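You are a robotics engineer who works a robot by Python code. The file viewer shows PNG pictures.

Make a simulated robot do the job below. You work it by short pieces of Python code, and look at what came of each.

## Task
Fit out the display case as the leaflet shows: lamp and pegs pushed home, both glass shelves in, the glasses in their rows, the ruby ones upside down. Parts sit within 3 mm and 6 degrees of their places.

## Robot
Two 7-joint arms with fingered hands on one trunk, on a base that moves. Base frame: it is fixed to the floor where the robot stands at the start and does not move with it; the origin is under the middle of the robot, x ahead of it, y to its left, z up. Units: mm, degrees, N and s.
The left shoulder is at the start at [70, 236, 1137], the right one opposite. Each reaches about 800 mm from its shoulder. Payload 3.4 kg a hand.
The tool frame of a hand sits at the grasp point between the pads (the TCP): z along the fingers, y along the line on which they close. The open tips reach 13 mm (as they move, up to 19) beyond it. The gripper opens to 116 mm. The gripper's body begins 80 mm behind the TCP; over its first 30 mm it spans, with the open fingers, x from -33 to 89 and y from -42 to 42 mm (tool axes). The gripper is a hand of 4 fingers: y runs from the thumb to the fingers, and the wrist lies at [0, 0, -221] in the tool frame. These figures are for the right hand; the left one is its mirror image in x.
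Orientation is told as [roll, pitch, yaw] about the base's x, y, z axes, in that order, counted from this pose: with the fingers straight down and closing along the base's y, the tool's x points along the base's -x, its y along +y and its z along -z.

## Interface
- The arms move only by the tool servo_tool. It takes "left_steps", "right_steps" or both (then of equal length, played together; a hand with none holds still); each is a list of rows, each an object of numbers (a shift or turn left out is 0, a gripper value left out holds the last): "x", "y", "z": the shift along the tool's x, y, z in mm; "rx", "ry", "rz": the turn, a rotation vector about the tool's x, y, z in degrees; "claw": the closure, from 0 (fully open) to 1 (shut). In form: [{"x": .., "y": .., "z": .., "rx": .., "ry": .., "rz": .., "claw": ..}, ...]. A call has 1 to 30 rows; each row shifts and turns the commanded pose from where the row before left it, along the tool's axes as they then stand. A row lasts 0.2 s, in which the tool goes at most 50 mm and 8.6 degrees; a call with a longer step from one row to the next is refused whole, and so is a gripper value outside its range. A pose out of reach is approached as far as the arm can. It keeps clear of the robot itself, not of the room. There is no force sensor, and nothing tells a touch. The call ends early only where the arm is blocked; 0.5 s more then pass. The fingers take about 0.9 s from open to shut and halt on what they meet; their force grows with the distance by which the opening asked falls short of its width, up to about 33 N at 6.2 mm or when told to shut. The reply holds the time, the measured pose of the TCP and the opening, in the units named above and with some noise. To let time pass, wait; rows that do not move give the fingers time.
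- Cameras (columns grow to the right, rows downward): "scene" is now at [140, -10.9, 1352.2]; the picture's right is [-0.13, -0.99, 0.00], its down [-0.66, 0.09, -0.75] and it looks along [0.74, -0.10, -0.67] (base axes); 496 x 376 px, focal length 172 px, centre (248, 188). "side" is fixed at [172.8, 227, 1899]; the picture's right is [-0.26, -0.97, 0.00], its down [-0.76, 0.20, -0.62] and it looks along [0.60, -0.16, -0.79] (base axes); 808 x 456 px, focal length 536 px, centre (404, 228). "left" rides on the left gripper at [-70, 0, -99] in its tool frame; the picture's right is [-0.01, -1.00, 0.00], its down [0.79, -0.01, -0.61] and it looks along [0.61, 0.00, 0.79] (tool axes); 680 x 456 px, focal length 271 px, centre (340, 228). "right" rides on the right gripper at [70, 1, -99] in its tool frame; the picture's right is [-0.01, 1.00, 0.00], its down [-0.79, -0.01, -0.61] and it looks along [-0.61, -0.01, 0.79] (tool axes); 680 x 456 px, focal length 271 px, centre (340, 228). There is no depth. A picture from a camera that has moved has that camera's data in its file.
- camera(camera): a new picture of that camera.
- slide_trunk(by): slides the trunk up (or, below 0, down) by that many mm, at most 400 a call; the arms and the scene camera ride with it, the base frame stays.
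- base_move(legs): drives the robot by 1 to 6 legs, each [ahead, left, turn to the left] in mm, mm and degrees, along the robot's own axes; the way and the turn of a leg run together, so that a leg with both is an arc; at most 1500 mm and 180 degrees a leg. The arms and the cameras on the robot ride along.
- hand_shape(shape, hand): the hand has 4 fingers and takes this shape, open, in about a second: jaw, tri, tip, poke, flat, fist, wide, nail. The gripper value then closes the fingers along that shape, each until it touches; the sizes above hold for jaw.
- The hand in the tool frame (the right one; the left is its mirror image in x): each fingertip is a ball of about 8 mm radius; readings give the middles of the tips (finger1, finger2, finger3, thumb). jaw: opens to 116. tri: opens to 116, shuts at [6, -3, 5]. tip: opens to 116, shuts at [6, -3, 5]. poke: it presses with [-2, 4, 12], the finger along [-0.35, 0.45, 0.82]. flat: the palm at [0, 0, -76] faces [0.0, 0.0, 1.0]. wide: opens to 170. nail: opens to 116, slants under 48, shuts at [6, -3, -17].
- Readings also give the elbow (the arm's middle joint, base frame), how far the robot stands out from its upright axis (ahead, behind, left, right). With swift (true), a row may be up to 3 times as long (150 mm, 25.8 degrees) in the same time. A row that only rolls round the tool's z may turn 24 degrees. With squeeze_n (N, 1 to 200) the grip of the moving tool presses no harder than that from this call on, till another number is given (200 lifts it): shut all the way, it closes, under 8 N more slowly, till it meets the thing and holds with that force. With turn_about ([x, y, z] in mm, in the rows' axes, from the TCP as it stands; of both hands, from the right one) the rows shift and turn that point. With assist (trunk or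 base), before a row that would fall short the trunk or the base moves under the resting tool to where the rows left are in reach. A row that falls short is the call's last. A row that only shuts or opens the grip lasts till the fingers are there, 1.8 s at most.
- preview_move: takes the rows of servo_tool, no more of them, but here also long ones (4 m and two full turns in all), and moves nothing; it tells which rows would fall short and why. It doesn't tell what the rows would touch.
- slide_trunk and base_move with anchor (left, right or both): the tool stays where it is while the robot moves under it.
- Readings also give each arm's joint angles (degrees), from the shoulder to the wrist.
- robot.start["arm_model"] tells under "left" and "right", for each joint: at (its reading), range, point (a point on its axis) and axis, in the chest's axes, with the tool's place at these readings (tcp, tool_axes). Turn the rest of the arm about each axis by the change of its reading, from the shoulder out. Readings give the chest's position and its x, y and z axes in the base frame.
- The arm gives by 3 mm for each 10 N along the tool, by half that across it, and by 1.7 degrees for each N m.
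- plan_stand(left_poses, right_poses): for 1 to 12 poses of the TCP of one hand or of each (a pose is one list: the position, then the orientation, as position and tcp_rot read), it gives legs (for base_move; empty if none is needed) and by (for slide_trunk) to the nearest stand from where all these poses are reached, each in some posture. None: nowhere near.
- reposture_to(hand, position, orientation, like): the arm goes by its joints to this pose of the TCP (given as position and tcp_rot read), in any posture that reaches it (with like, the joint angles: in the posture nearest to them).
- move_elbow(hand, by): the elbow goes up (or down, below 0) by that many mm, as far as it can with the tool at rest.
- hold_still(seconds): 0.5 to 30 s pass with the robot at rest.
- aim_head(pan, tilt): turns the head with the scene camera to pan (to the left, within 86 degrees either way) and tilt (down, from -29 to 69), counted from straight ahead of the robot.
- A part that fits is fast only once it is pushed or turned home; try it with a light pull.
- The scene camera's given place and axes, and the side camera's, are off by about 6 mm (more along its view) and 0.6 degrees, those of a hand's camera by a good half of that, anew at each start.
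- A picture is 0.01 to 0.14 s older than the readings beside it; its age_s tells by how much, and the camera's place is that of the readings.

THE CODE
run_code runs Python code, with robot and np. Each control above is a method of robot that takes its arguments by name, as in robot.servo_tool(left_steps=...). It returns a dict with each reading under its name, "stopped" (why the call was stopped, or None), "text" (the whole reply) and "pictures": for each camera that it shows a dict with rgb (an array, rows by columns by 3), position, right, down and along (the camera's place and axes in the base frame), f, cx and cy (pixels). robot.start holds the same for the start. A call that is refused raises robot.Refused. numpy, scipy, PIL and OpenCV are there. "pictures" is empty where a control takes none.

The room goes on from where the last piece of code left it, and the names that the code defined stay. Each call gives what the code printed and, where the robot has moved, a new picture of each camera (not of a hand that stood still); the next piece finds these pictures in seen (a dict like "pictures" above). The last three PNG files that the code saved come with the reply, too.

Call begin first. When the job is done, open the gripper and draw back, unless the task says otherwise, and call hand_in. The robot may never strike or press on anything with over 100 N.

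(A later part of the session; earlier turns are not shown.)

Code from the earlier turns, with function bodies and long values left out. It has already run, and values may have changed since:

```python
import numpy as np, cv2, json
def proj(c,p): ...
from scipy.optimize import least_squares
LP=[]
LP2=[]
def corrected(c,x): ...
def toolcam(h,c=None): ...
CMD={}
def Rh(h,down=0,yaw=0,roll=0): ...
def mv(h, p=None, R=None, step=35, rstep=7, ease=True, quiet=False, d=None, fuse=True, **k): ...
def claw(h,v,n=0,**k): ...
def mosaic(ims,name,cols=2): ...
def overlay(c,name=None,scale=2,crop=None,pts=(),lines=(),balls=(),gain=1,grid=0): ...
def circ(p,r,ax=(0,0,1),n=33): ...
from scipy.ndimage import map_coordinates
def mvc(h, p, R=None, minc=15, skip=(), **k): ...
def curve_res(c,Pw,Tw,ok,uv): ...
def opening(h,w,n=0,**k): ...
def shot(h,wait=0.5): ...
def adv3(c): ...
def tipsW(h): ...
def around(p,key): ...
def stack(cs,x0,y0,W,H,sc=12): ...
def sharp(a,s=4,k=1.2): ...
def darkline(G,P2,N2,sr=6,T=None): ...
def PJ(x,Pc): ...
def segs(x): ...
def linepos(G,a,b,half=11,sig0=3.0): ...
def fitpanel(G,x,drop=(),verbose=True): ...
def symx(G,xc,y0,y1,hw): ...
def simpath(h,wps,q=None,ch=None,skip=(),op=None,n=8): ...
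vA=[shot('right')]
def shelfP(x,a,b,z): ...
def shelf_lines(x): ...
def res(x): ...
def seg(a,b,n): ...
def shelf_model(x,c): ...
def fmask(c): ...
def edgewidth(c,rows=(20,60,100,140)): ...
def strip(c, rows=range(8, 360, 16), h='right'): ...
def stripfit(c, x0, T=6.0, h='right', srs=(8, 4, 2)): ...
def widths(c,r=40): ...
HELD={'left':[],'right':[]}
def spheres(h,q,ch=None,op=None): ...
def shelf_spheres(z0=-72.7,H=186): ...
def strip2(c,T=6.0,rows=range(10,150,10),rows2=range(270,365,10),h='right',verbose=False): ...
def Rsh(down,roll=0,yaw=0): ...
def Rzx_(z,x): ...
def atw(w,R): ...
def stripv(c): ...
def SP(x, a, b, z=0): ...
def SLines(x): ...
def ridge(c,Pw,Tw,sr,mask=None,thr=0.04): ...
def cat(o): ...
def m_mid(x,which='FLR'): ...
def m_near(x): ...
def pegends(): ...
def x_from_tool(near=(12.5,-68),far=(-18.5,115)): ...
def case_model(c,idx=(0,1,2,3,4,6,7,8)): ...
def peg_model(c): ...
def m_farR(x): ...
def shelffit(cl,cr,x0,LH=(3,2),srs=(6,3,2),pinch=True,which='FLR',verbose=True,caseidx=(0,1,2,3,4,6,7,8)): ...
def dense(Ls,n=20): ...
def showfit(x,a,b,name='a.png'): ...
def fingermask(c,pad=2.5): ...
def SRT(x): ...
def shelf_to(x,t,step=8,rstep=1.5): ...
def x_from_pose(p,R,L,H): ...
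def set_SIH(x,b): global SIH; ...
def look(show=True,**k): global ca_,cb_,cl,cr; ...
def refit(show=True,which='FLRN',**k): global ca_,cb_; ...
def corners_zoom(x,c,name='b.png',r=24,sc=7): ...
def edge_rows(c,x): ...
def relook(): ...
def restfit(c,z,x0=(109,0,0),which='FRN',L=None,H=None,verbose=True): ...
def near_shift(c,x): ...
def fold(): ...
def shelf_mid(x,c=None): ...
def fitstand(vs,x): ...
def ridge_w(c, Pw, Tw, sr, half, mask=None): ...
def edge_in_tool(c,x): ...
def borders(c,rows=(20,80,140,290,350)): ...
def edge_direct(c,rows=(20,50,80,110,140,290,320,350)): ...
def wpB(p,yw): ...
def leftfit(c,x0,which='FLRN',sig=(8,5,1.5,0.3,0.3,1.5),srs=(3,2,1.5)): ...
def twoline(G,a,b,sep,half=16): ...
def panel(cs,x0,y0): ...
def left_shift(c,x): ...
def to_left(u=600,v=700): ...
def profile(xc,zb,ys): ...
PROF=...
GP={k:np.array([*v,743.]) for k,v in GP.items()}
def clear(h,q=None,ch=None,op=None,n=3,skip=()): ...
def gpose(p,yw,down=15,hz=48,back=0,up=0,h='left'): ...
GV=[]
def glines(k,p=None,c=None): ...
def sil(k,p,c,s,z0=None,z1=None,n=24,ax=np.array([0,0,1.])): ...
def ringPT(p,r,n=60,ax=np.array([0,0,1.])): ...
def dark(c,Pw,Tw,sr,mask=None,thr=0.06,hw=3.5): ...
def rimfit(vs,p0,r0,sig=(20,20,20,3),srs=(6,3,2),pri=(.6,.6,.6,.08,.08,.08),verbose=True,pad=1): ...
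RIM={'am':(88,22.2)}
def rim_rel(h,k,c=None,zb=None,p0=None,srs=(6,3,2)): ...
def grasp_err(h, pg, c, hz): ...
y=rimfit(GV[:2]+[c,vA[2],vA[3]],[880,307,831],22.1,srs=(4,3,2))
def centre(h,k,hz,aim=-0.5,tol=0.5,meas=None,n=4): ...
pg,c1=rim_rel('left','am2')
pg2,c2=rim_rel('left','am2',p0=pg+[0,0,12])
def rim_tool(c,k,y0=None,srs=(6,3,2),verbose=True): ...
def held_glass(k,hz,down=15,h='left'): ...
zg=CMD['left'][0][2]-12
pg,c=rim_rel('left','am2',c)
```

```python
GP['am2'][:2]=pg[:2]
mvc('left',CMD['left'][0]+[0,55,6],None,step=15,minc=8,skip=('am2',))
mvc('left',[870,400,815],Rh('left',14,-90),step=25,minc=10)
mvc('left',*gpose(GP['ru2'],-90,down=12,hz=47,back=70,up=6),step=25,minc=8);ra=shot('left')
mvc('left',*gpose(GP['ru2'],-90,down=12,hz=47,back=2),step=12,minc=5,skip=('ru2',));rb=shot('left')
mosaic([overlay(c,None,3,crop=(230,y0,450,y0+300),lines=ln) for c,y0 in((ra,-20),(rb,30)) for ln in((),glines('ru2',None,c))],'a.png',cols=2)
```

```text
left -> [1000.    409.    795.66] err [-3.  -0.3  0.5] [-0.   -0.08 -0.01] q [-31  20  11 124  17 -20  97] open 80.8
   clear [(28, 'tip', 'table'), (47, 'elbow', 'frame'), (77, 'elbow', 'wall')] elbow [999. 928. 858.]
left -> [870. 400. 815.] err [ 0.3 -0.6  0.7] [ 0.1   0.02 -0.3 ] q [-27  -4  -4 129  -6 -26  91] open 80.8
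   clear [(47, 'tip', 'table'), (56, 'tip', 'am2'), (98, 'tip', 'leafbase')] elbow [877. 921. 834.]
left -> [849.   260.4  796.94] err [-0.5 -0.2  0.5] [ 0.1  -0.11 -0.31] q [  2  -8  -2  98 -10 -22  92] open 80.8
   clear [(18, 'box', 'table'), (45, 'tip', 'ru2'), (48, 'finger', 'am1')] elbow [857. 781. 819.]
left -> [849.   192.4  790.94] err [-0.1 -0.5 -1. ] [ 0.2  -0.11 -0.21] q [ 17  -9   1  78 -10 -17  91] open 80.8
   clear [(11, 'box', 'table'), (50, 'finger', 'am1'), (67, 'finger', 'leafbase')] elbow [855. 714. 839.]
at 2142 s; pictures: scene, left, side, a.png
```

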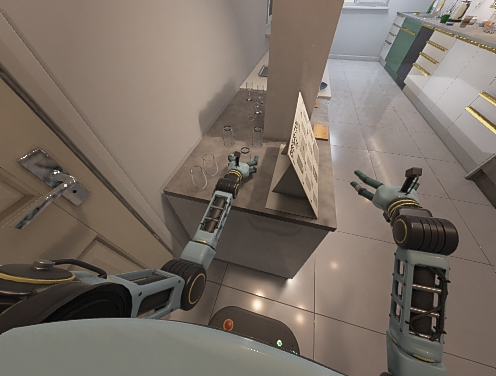

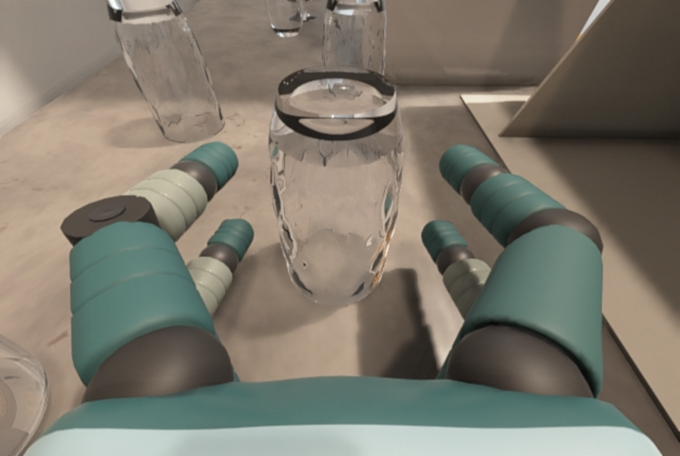

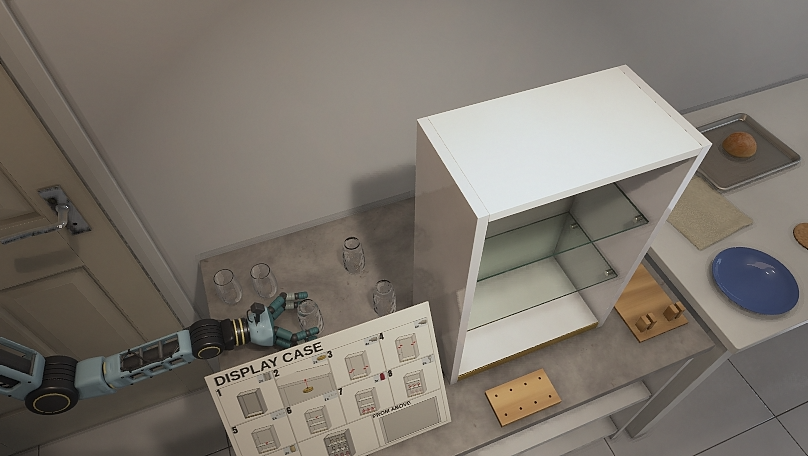

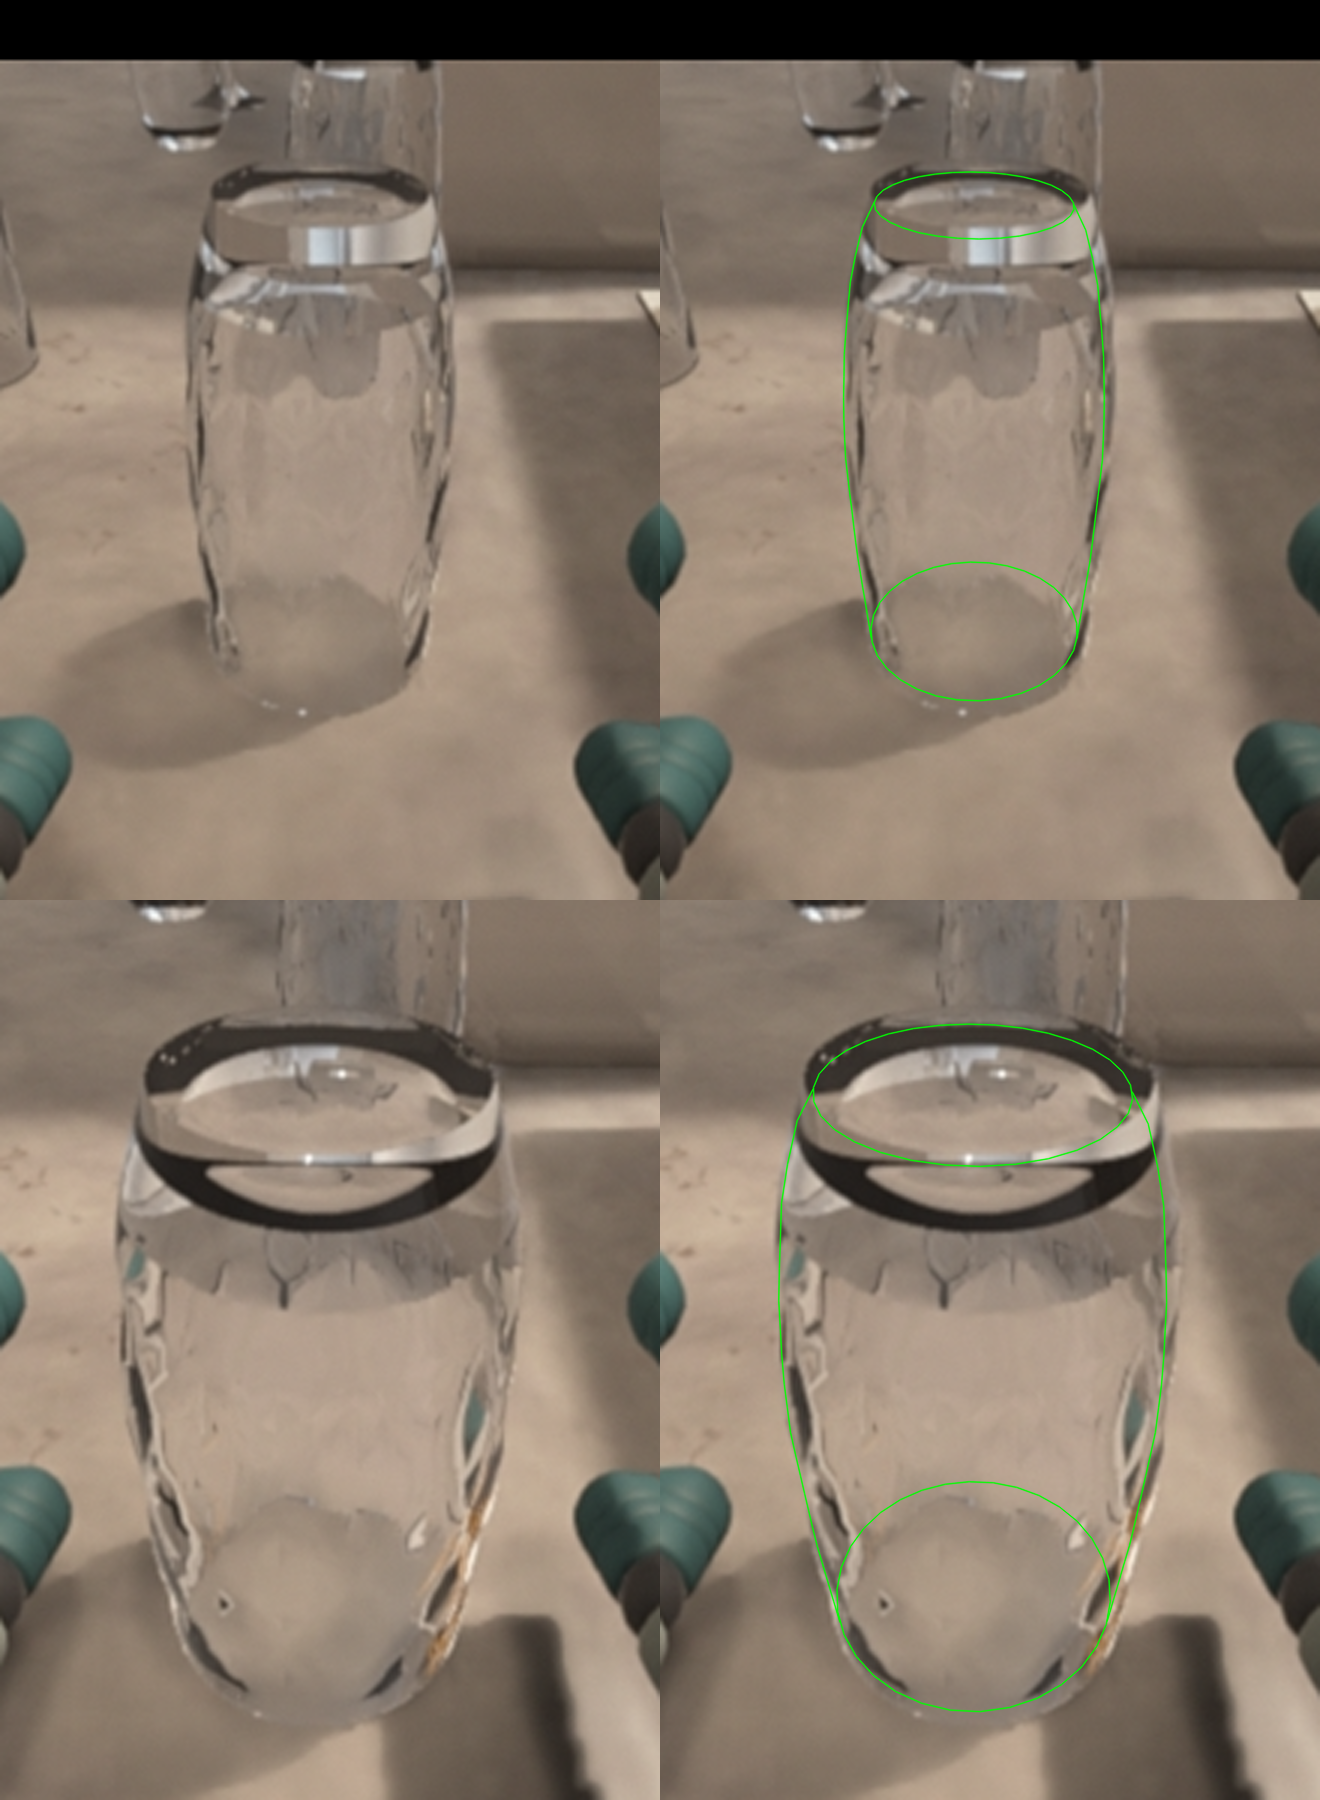

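```python
import inspect
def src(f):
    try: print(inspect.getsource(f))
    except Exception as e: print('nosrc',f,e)
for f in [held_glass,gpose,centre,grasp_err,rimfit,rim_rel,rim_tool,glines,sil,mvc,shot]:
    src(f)
print(GP); print(PROF); print(RIM)
```

```text
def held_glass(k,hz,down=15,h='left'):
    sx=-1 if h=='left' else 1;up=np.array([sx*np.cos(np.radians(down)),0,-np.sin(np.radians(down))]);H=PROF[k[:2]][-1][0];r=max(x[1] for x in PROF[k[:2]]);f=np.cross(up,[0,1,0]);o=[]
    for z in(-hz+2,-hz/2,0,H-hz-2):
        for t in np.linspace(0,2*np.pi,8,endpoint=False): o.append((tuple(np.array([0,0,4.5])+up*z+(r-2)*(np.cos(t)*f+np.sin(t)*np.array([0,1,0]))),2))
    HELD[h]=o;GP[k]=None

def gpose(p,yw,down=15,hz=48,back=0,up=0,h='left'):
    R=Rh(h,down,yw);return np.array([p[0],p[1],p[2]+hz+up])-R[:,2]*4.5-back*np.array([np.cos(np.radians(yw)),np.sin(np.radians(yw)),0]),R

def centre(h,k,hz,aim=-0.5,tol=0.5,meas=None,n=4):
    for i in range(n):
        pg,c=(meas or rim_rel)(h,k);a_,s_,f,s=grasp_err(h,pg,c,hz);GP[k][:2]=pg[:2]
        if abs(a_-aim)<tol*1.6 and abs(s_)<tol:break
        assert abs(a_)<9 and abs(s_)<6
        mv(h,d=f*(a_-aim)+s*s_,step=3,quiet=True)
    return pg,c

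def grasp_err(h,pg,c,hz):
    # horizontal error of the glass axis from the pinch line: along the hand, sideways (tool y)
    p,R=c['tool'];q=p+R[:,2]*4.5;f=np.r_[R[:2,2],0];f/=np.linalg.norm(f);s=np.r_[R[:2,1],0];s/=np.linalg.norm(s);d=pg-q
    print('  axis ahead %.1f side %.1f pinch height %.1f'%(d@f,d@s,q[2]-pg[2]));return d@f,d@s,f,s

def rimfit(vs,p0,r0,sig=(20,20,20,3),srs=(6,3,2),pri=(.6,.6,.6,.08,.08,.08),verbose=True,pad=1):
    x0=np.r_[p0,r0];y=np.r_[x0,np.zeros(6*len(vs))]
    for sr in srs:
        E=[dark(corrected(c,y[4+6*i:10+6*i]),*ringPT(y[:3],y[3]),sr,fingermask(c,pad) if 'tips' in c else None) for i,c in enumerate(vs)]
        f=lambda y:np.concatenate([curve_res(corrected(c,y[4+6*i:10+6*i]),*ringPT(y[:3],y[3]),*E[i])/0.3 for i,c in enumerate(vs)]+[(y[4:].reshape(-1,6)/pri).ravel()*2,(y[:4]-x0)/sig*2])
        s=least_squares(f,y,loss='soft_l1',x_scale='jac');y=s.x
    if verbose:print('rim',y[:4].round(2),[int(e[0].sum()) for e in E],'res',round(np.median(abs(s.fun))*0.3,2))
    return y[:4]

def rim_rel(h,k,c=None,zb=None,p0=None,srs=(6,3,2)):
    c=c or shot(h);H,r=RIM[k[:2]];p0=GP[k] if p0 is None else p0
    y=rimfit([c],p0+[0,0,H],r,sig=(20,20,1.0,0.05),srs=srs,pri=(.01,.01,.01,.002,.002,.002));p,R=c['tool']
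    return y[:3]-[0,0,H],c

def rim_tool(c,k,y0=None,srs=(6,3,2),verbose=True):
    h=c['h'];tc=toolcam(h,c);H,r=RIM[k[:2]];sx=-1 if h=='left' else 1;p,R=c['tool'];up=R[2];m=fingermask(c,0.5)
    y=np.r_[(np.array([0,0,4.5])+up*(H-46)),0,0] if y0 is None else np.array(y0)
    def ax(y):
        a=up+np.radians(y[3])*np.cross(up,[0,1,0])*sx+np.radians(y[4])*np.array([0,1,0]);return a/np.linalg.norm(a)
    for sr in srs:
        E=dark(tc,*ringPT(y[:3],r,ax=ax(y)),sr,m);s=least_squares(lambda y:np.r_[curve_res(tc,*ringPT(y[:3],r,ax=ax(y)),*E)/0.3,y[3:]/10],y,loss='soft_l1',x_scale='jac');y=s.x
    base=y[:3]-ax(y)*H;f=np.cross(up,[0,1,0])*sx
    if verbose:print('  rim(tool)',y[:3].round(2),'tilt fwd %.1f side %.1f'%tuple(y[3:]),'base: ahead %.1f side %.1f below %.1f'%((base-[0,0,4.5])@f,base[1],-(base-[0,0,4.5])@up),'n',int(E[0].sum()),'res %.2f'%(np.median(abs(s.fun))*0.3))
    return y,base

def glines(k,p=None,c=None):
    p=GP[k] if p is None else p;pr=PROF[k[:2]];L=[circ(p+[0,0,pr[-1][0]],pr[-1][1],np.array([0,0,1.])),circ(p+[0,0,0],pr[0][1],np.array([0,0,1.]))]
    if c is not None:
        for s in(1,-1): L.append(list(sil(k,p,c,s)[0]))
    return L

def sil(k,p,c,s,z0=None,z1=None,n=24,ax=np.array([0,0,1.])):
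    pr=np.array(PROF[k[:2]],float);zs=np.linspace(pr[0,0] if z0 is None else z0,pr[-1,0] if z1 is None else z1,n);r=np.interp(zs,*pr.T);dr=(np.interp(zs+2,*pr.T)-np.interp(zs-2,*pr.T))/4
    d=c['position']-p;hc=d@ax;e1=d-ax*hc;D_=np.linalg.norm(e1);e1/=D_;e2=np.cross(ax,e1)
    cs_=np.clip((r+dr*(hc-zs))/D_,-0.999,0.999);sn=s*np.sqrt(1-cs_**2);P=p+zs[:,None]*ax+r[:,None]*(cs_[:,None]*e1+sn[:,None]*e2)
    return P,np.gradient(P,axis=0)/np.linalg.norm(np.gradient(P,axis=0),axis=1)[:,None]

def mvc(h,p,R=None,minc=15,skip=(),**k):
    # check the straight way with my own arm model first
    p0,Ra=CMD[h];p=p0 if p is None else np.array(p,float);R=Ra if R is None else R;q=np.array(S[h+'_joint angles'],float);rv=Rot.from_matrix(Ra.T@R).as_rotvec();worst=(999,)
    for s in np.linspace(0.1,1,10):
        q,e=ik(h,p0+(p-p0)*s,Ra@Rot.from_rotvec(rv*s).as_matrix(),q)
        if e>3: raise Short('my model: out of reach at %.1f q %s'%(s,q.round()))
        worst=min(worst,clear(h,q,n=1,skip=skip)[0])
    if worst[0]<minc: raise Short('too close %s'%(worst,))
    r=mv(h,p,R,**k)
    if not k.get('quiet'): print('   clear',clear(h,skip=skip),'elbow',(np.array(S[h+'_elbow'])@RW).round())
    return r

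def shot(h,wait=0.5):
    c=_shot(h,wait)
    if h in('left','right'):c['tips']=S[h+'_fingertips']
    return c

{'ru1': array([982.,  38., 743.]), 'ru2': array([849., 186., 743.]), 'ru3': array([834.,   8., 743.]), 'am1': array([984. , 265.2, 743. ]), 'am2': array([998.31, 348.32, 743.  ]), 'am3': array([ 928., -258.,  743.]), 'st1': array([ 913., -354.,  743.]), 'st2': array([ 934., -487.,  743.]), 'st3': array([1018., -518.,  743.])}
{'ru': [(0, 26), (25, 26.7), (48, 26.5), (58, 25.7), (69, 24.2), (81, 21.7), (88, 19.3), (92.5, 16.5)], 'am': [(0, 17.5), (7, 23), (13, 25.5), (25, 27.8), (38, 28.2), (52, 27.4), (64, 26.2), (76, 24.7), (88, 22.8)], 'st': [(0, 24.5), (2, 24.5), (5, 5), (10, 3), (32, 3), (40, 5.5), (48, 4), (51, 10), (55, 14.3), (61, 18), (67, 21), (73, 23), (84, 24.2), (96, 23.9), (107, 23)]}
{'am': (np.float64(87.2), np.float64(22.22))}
at 2142 s; pictures: none, as the robot has not moved
```

```python
c=shot('left');rb=c
from PIL import Image
Image.fromarray(c['rgb']).resize((1360,912),Image.LANCZOS).save('a.png')
Image.fromarray(ra['rgb']).resize((1360,912),Image.LANCZOS).save('b.png')
print(c['tool'],c['position'])
```

```text
(array([848.7 , 192.06, 789.8 ]), array([[ 0.  ,  1.  , -0.  ],
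       [ 0.21, -0.  , -0.98],
       [-0.98,  0.  , -0.21]])) [848.14 273.07 872.85]
at 2143 s; pictures: scene, side, a.png, b.png
```

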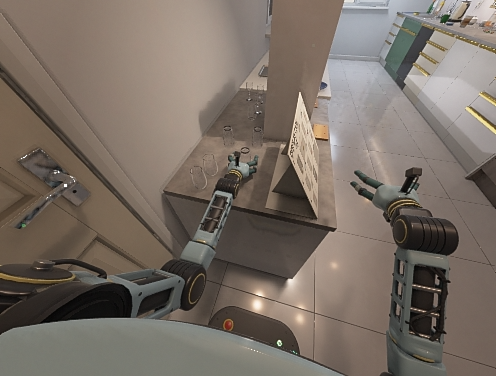

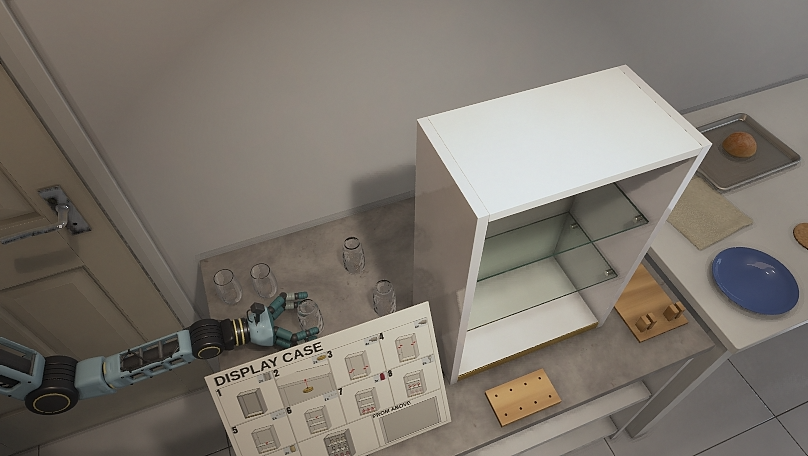

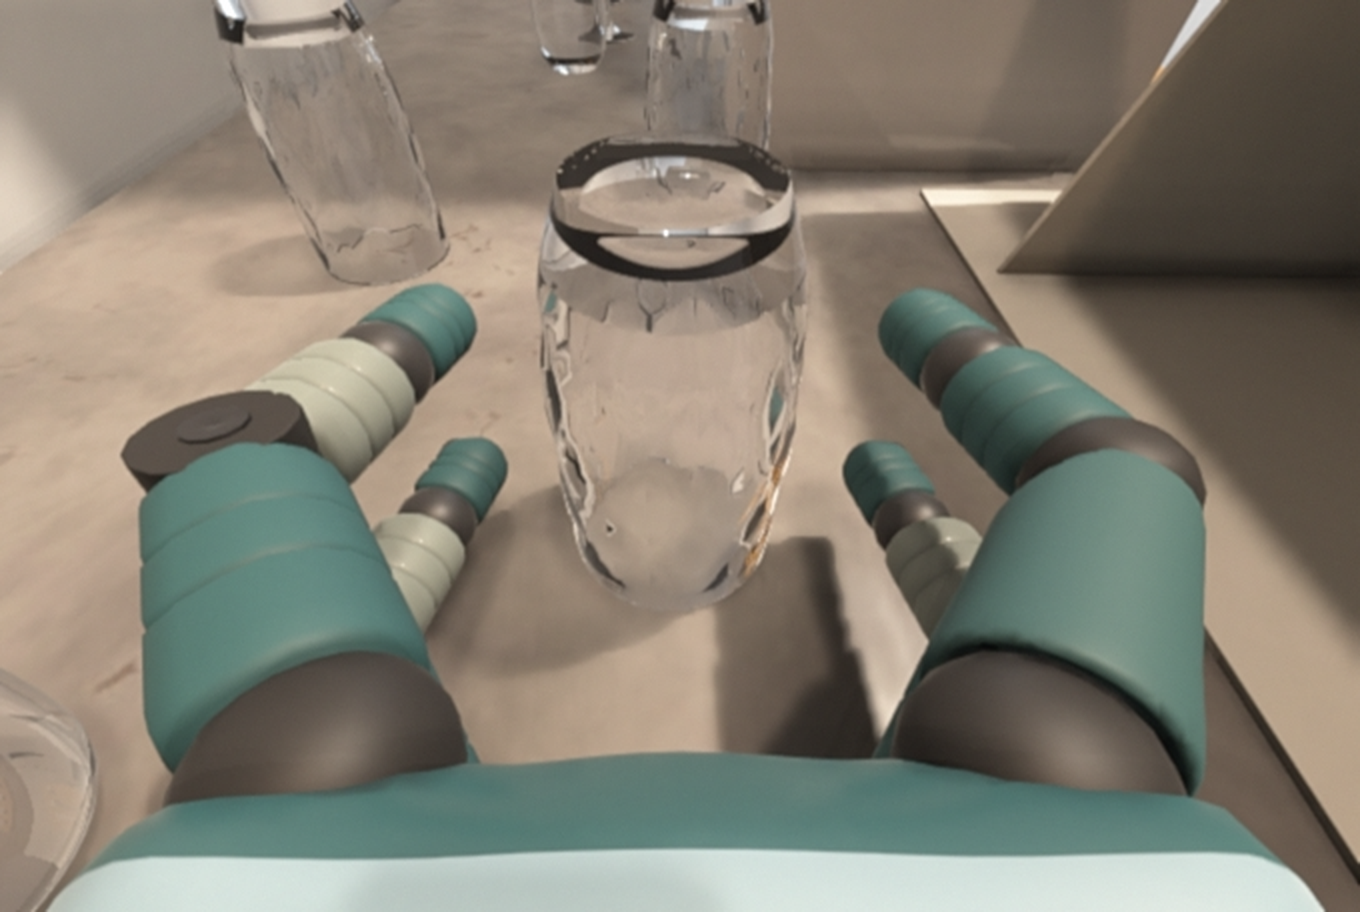

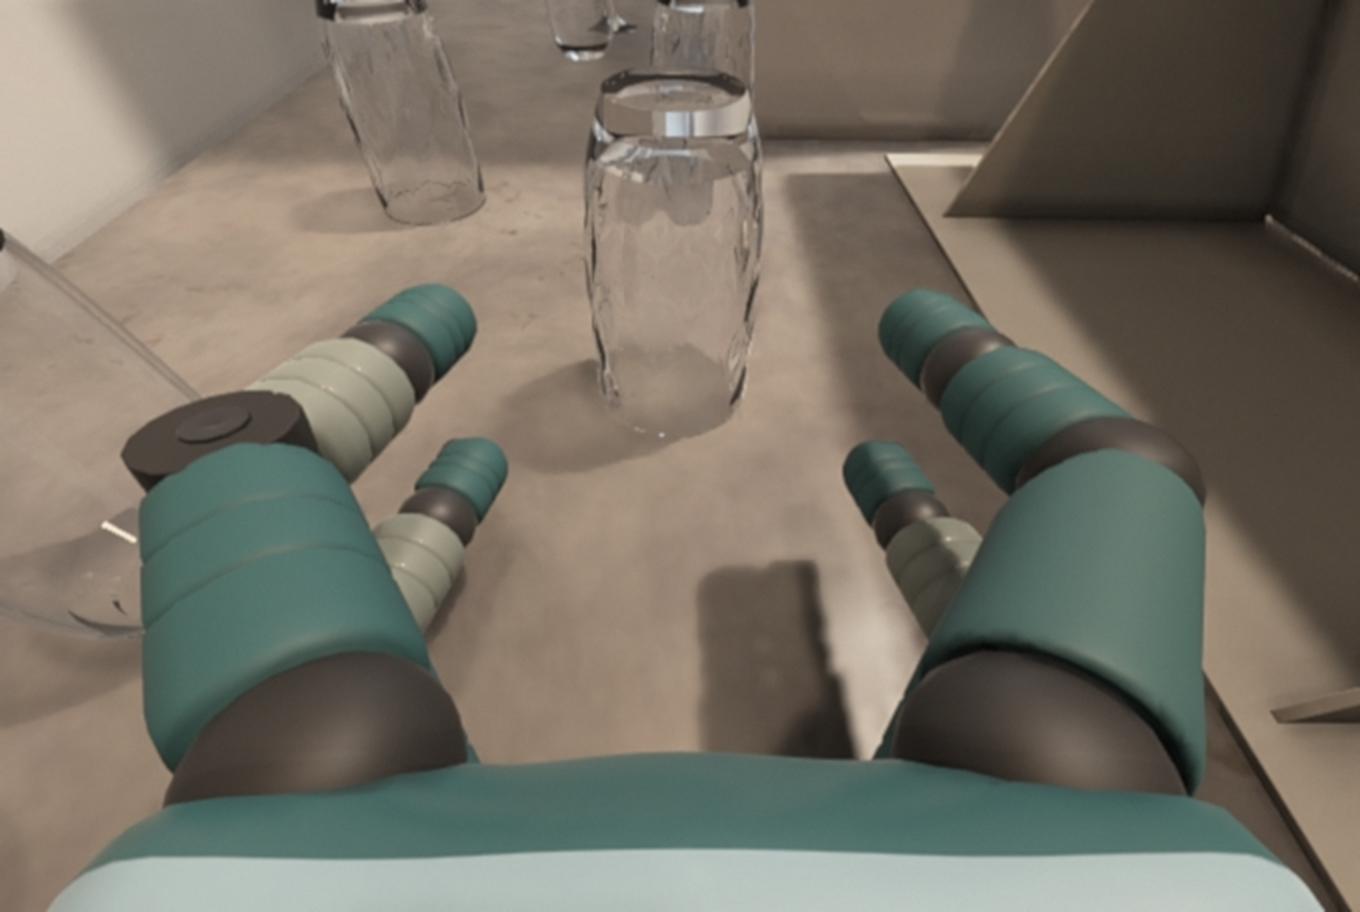

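```python
import os,glob
print(os.getcwd(),sorted(glob.glob('*.png')),sorted(glob.glob('*.pkl')))
pics=[k for k,v in globals().items() if isinstance(v,dict) and 'rgb' in v]
print(len(pics))
L=[]
for k in pics:
    c=globals()[k];p=np.array([615,185,880.]);d=p-c['position'];z=d@c['along']
    if z>30:
        uv=proj(c,p)
        if 0<uv[0]<c['rgb'].shape[1] and 0<uv[1]<c['rgb'].shape[0]: L.append((round(np.linalg.norm(d)),k,c['position'].round().tolist()))
print(sorted(L)[:20])
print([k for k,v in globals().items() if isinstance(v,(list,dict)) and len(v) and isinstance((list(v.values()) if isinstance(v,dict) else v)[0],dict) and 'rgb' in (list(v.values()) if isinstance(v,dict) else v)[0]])
```

```text
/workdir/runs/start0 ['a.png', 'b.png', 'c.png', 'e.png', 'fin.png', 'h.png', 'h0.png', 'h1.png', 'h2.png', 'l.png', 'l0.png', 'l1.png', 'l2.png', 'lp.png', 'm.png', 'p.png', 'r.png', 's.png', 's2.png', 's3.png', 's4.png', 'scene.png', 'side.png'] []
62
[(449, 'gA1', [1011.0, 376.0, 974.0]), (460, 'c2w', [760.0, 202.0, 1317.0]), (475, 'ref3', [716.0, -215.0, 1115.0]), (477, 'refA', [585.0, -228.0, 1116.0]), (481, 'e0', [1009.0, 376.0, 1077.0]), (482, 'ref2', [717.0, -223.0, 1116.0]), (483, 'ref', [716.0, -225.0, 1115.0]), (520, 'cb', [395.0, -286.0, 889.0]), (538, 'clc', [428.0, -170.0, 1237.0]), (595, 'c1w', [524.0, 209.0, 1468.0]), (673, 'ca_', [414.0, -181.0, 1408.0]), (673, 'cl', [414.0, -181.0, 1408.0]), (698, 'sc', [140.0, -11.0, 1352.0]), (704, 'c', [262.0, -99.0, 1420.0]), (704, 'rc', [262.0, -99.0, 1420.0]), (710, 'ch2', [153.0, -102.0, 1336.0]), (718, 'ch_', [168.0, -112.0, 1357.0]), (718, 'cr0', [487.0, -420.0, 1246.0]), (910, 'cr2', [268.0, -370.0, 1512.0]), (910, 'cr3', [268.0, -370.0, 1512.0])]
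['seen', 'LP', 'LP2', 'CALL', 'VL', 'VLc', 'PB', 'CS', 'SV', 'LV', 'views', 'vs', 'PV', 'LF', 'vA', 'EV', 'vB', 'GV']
at 2143 s; pictures: none, as the robot has not moved
```

View /workdir/runs/start0/l.png

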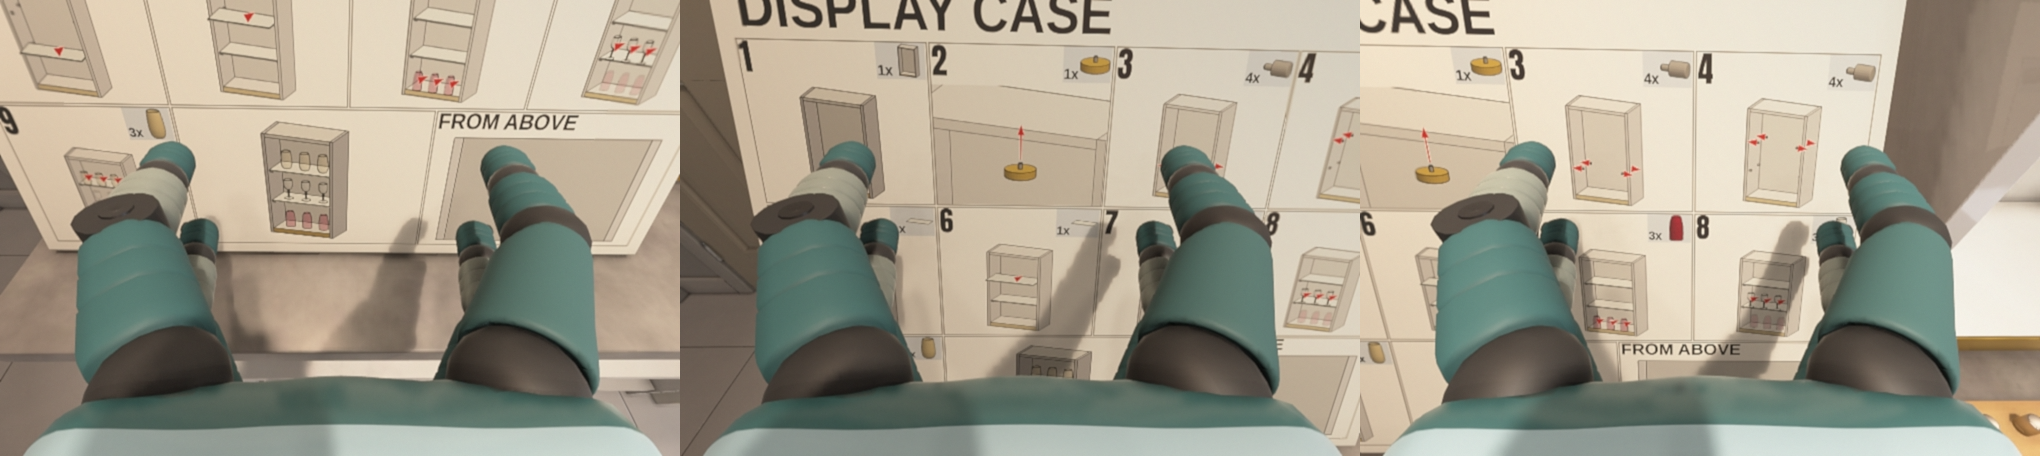

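```python
for n in ['LP','LP2','LF','LV']:
    v=globals()[n];vv=list(v.values()) if isinstance(v,dict) else v
    print(n,len(vv),[x['position'].round().tolist() for x in vv])
v=LP2 if isinstance(LP2,list) else list(LP2.values())
w=LP if isinstance(LP,list) else list(LP.values())
Image.fromarray(np.vstack([np.hstack([x['rgb'] for x in (v+w+v+w)[:2]]),np.hstack([x['rgb'] for x in (v+w+v+w)[2:4]])])).save('a.png')
```

```text
LP 3 [[390.0, 225.0, 929.0], [416.0, 80.0, 951.0], [387.0, 350.0, 949.0]]
LP2 3 [[400.0, 231.0, 920.0], [452.0, 285.0, 1010.0], [471.0, 132.0, 1012.0]]
LF 16 [[472.0, 205.0, 883.0], [472.0, 205.0, 883.0], [472.0, 209.0, 883.0], [472.0, 209.0, 883.0], [474.0, 213.0, 884.0], [474.0, 213.0, 884.0], [473.0, 202.0, 886.0], [473.0, 202.0, 886.0], [473.0, 197.0, 884.0], [473.0, 197.0, 884.0], [474.0, 198.0, 887.0], [474.0, 198.0, 887.0], [475.0, 206.0, 888.0], [475.0, 206.0, 888.0], [474.0, 211.0, 888.0], [474.0, 211.0, 887.0]]
LV 2 [[953.0, 197.0, 1009.0], [1035.0, 142.0, 994.0]]
at 2143 s; pictures: a.png
```

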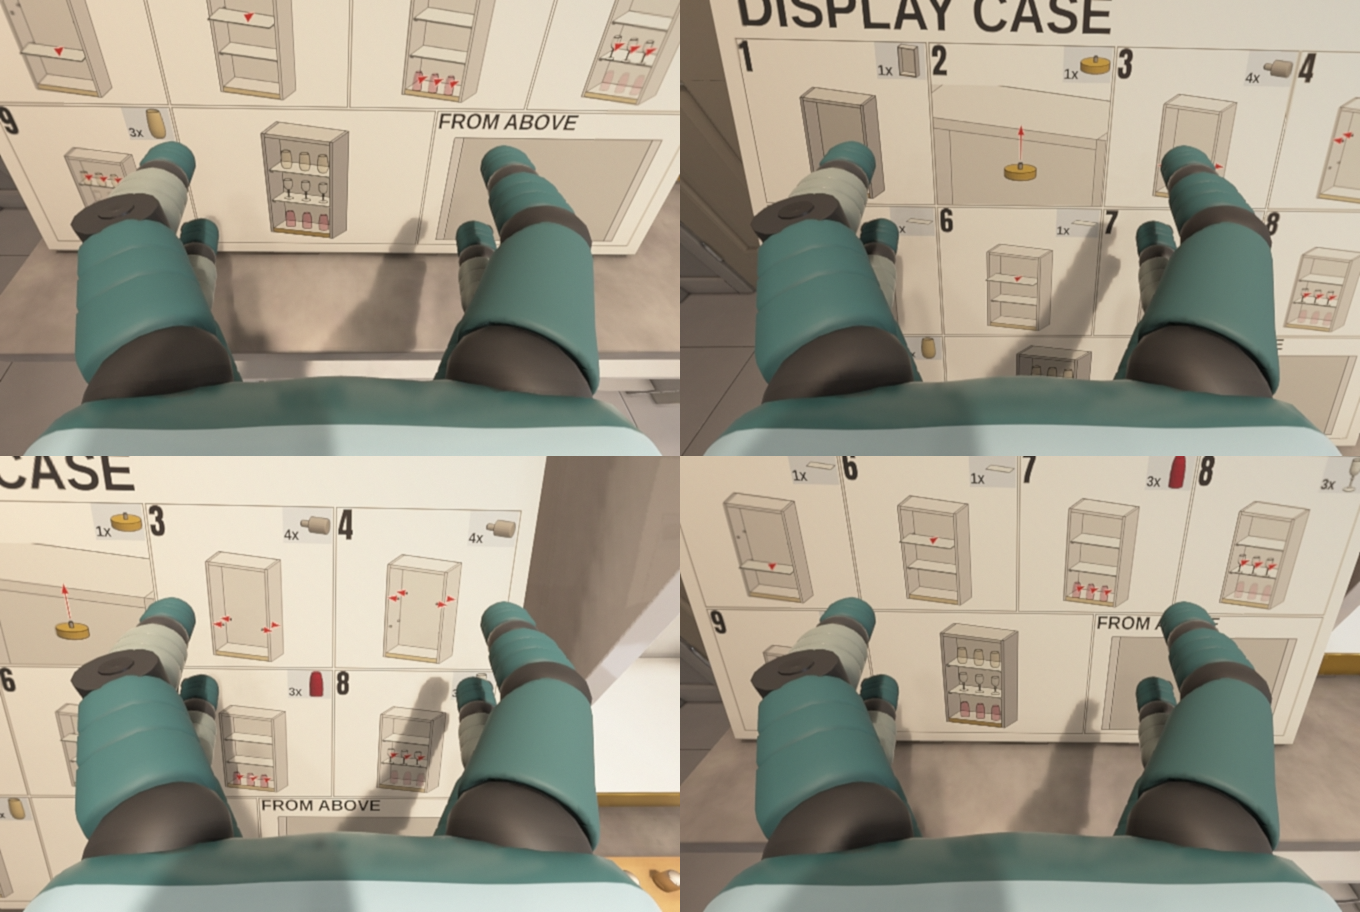

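```python
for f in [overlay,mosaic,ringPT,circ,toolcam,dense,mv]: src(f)
def crop(c,x0,y0,x1,y1,s,L=None,pts=None,gain=None):
    im=c['rgb'][y0:y1,x0:x1]
    if gain: 
        m=im.mean();im=np.clip((im.astype(float)-m)*gain+128,0,255).astype(np.uint8)
    im=cv2.resize(im,None,fx=s,fy=s,interpolation=cv2.INTER_CUBIC)
    T=lambda uv:((np.array(uv)-[x0,y0]+0.5)*s-0.5)
    for l in (L or []):
        for q in T(proj(c,np.array(l))): cv2.circle(im,(int(round(q[0]*8)),int(round(q[1]*8))),8,(0,255,0),-1,cv2.LINE_AA,3)
    if pts is not None:
        for q in T(pts): cv2.circle(im,(int(round(q[0]*8)),int(round(q[1]*8))),8,(255,0,0),-1,cv2.LINE_AA,3)
    return im
Image.fromarray(np.hstack([crop(rb,255,55,420,315,4,gain=1.6),crop(rb,255,55,420,315,4,glines('ru2',c=rb))])).save('a.png')
```

```text
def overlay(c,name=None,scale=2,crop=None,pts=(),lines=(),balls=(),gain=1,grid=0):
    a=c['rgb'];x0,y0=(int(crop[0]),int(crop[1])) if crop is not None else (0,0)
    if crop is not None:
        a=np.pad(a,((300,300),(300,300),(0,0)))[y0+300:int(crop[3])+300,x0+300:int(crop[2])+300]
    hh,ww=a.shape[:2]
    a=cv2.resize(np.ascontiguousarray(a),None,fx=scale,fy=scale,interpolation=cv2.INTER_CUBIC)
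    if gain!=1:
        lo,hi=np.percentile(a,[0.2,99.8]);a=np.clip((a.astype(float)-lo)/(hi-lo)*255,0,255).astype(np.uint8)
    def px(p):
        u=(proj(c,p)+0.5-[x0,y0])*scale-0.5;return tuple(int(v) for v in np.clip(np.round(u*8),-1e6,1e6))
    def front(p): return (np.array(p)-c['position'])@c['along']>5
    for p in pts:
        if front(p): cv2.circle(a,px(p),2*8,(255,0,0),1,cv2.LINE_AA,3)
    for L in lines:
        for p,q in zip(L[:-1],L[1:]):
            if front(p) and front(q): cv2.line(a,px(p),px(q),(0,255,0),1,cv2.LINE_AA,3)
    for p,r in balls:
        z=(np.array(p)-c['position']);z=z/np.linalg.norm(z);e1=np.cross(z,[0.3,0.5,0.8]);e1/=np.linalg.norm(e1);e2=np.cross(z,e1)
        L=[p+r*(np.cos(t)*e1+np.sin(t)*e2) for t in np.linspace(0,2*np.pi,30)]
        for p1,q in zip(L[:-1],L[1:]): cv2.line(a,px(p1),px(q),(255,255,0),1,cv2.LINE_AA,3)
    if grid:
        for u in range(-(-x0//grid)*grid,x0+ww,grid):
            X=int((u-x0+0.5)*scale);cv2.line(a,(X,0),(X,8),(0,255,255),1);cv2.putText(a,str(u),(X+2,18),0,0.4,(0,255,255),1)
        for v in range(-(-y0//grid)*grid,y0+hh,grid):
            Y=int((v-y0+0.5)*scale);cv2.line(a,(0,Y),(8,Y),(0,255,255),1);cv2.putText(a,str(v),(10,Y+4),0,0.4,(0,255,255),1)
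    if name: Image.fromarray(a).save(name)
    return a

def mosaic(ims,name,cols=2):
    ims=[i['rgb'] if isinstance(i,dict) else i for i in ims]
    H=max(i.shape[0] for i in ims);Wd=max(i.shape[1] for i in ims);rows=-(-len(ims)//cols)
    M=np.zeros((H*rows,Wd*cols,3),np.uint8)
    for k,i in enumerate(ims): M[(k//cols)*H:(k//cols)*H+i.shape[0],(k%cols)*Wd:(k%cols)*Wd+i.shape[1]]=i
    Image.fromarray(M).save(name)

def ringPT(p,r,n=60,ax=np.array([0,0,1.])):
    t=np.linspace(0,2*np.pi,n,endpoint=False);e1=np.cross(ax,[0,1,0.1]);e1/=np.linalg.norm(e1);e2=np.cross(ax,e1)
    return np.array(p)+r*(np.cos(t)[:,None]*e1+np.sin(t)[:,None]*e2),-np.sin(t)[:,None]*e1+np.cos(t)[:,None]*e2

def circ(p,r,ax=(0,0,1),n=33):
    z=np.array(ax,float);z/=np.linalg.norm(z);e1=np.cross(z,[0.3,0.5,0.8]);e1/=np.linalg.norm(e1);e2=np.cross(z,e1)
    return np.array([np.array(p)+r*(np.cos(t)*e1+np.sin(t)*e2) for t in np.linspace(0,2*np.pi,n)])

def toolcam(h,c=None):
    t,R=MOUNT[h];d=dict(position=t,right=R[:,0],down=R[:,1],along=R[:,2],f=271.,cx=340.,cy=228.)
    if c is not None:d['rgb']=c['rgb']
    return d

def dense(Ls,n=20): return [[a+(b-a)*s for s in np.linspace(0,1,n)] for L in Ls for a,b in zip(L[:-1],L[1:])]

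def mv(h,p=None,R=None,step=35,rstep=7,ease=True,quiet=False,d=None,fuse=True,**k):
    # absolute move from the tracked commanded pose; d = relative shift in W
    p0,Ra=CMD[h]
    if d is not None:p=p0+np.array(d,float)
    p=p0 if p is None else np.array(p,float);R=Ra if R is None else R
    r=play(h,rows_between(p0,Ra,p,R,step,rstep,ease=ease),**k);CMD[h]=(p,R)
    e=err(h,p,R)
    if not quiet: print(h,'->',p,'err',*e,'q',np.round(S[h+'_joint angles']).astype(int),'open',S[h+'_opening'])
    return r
at 2143 s; pictures: a.png
```

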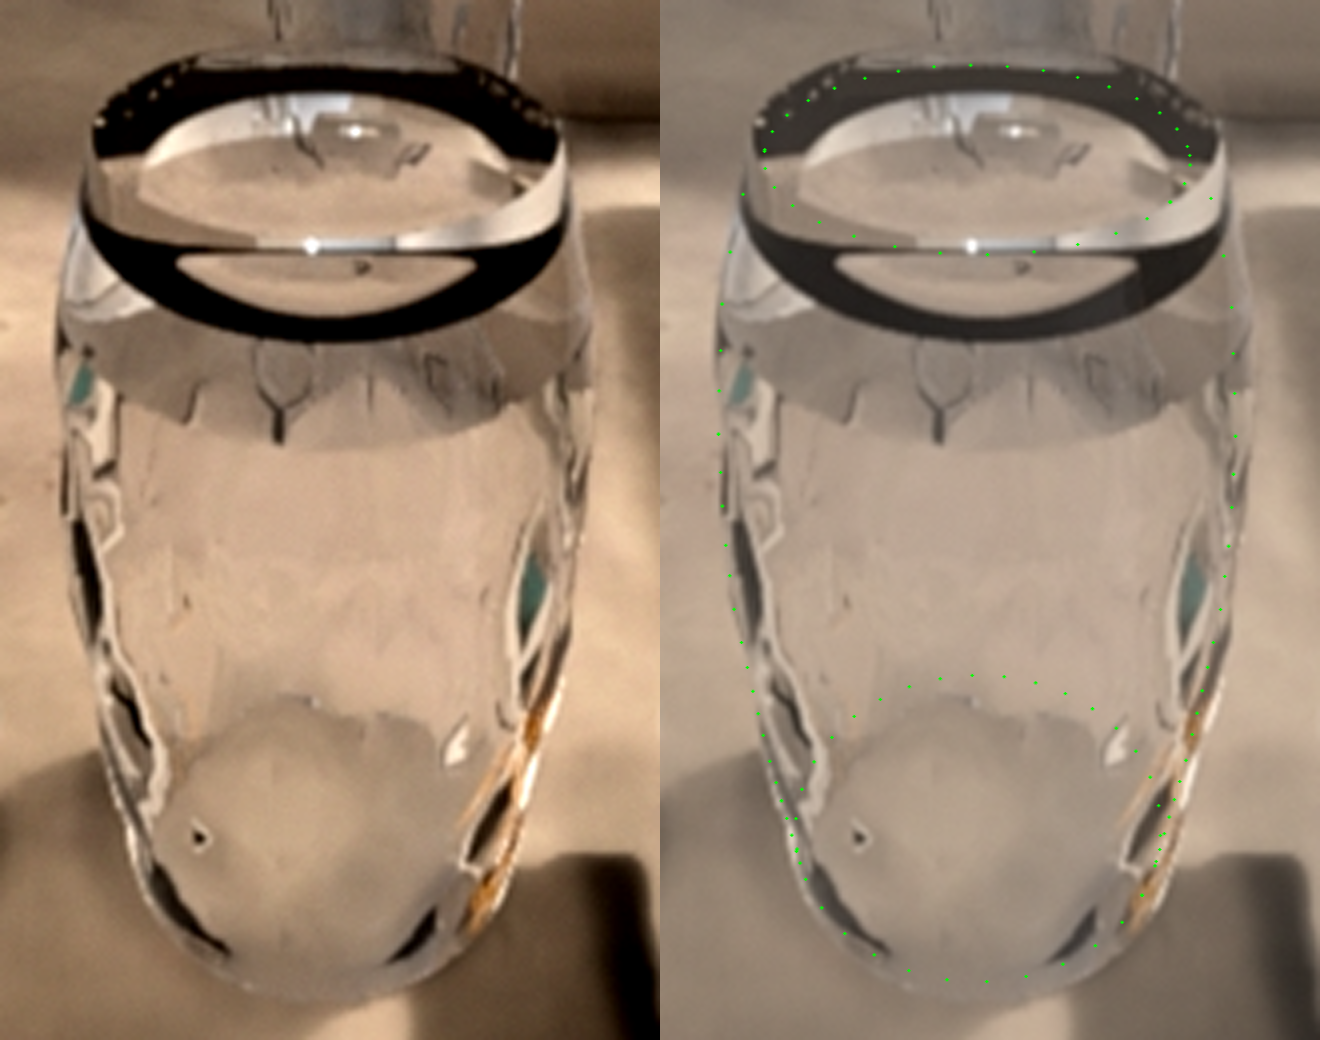

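```python
from scipy.spatial import ConvexHull
def surf(p,prof,ax=np.array([0,0,1.]),na=96):
    pr=np.array(prof,float);e1=np.cross(ax,[0,1,0.1]);e1/=np.linalg.norm(e1);e2=np.cross(ax,e1);t=np.linspace(0,2*np.pi,na,endpoint=False);cs=np.cos(t)[:,None]*e1+np.sin(t)[:,None]*e2
    return (np.array(p)+pr[:,0][:,None,None]*ax+pr[:,1][:,None,None]*cs[None]).reshape(-1,3)
def hullpts(c,P,step=3.):
    uv=proj(c,P);hv=uv[ConvexHull(uv).vertices];hv=np.vstack([hv,hv[:1]]);s=np.r_[0,np.cumsum(np.linalg.norm(np.diff(hv,axis=0),axis=1))];ss=np.arange(0,s[-1],step)
    g=lambda x:np.c_[np.interp(x%s[-1],s,hv[:,0]),np.interp(x%s[-1],s,hv[:,1])]
    q=g(ss);t=g(ss+1.5)-g(ss-1.5);t/=np.linalg.norm(t,axis=1)[:,None];return q,t,np.c_[t[:,1],-t[:,0]]
def outer(c,P,sr,mask=None,thr=3.0,rel=0.3):
    if '_g' not in c: c['_g']=[cv2.GaussianBlur(c['rgb'][...,k].astype(np.float32),(0,0),0.7) for k in range(3)]
    q,t,n=hullpts(c,P);k=np.arange(-sr-1,sr+1.1,0.25);Q=q[:,None,None]+k[None,:,None,None]*n[:,None,None]+np.arange(-1,2)[None,None,:,None]*t[:,None,None]
    pr=np.array([map_coordinates(G,[Q[...,1],Q[...,0]],order=1,mode='nearest').mean(2) for G in c['_g']]);gr=np.linalg.norm(pr[...,4:]-pr[...,:-4],axis=0)/1.73;kk=k[2:-2]
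    Hh,Ww=c['rgb'].shape[:2];o=[]
    for i,g in enumerate(gr):
        if not(4<q[i,0]<Ww-5 and 4<q[i,1]<Hh-5):continue
        if mask is not None and not(mask[int(q[i,1]),int(q[i,0])]>0 and mask[int(np.clip(q[i,1]+n[i,1]*sr,0,Hh-1)),int(np.clip(q[i,0]+n[i,0]*sr,0,Ww-1))]>0):continue
        js=[j for j in range(2,len(g)-2) if g[j]>=g[j-2:j+3].max() and g[j]>max(thr,rel*g.max())]
        if js:
            j=js[-1];w=np.clip(g[j-2:j+3]-0.7*g[j],0,None);o.append(np.r_[q[i]+n[i]*(w@kk[j-2:j+3]/w.sum()),n[i]])
    return np.array(o).reshape(-1,4)
def outres(c,P,E): return (E[:,:2]*E[:,2:]).sum(1)-(proj(c,P)@E[:,2:].T).max(0)
def proffit(vs,p0,prof,srs=(6,3,2),pri=(.5,.5,.5,.05,.05,.05),rs=1.5):
    pr=np.array(prof,float);m=len(pr);y=np.r_[p0[:2],pr[-1,0],pr[:,1],np.zeros(6*len(vs))]
    def mk(y):
        q=pr.copy();q[:,0]*=y[2]/pr[-1,0];q[:,1]=y[3:3+m];return q
    PP=lambda y:surf([y[0],y[1],p0[2]],mk(y));cc=lambda y,i:corrected(vs[i],y[3+m+6*i:9+m+6*i])
    for sr in srs:
        E=[outer(cc(y,i),PP(y),sr,fingermask(c,1) if 'tips' in c else None) for i,c in enumerate(vs)]
        def f(y):
            P=PP(y);dr=y[3:3+m]-pr[:,1]
            return np.concatenate([outres(cc(y,i),P,E[i])/0.4 for i in range(len(vs))]+[(y[3+m:].reshape(-1,6)/pri).ravel()*2,dr/rs,np.diff(dr)/0.3])
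        s=least_squares(f,y,loss='soft_l1',x_scale='jac');y=s.x
    print('p',y[:2].round(2),'prof',mk(y).round(1).tolist(),[len(e) for e in E],'res',np.median(abs(s.fun))*0.4,y[3+m:].reshape(-1,6).round(2))
    return np.r_[y[:2],p0[2]],mk(y),[cc(y,i) for i in range(len(vs))],E
p_,pr_,cs_,E_=proffit([ra,rb],np.array([848.3,187,743.]),[(z,r+0.8) for z,r in PROF['ru']])
def hshow(c,P,E,s=4,pad=12):
    q=hullpts(c,P,5)[0];x0,y0=np.maximum(0,q.min(0)-pad).astype(int);x1,y1=(q.max(0)+pad).astype(int);im=crop(c,x0,y0,x1,y1,s,pts=E[:,:2] if E is not None else None)
    for u in (q-[x0,y0]+0.5)*s-0.5: cv2.circle(im,(int(u[0]*8),int(u[1]*8)),8,(0,255,0),-1,cv2.LINE_AA,3)
    return im
mosaic([hshow(c,surf(p_,pr_),E) for c,E in zip(cs_,E_)],'a.png')
```

```text
p [848.01 189.85] prof [[0.0, 26.2], [25.4, 26.7], [48.8, 26.4], [59.0, 25.6], [70.2, 24.5], [82.4, 22.4], [89.5, 20.1], [94.1, 18.0]] [138, 186] res 0.4833268364175183 [[-0.17 -0.81  0.16  0.01  0.01 -0.01]
 [ 0.29  0.27 -1.33  0.01  0.02 -0.01]]
at 2143 s; pictures: a.png
```

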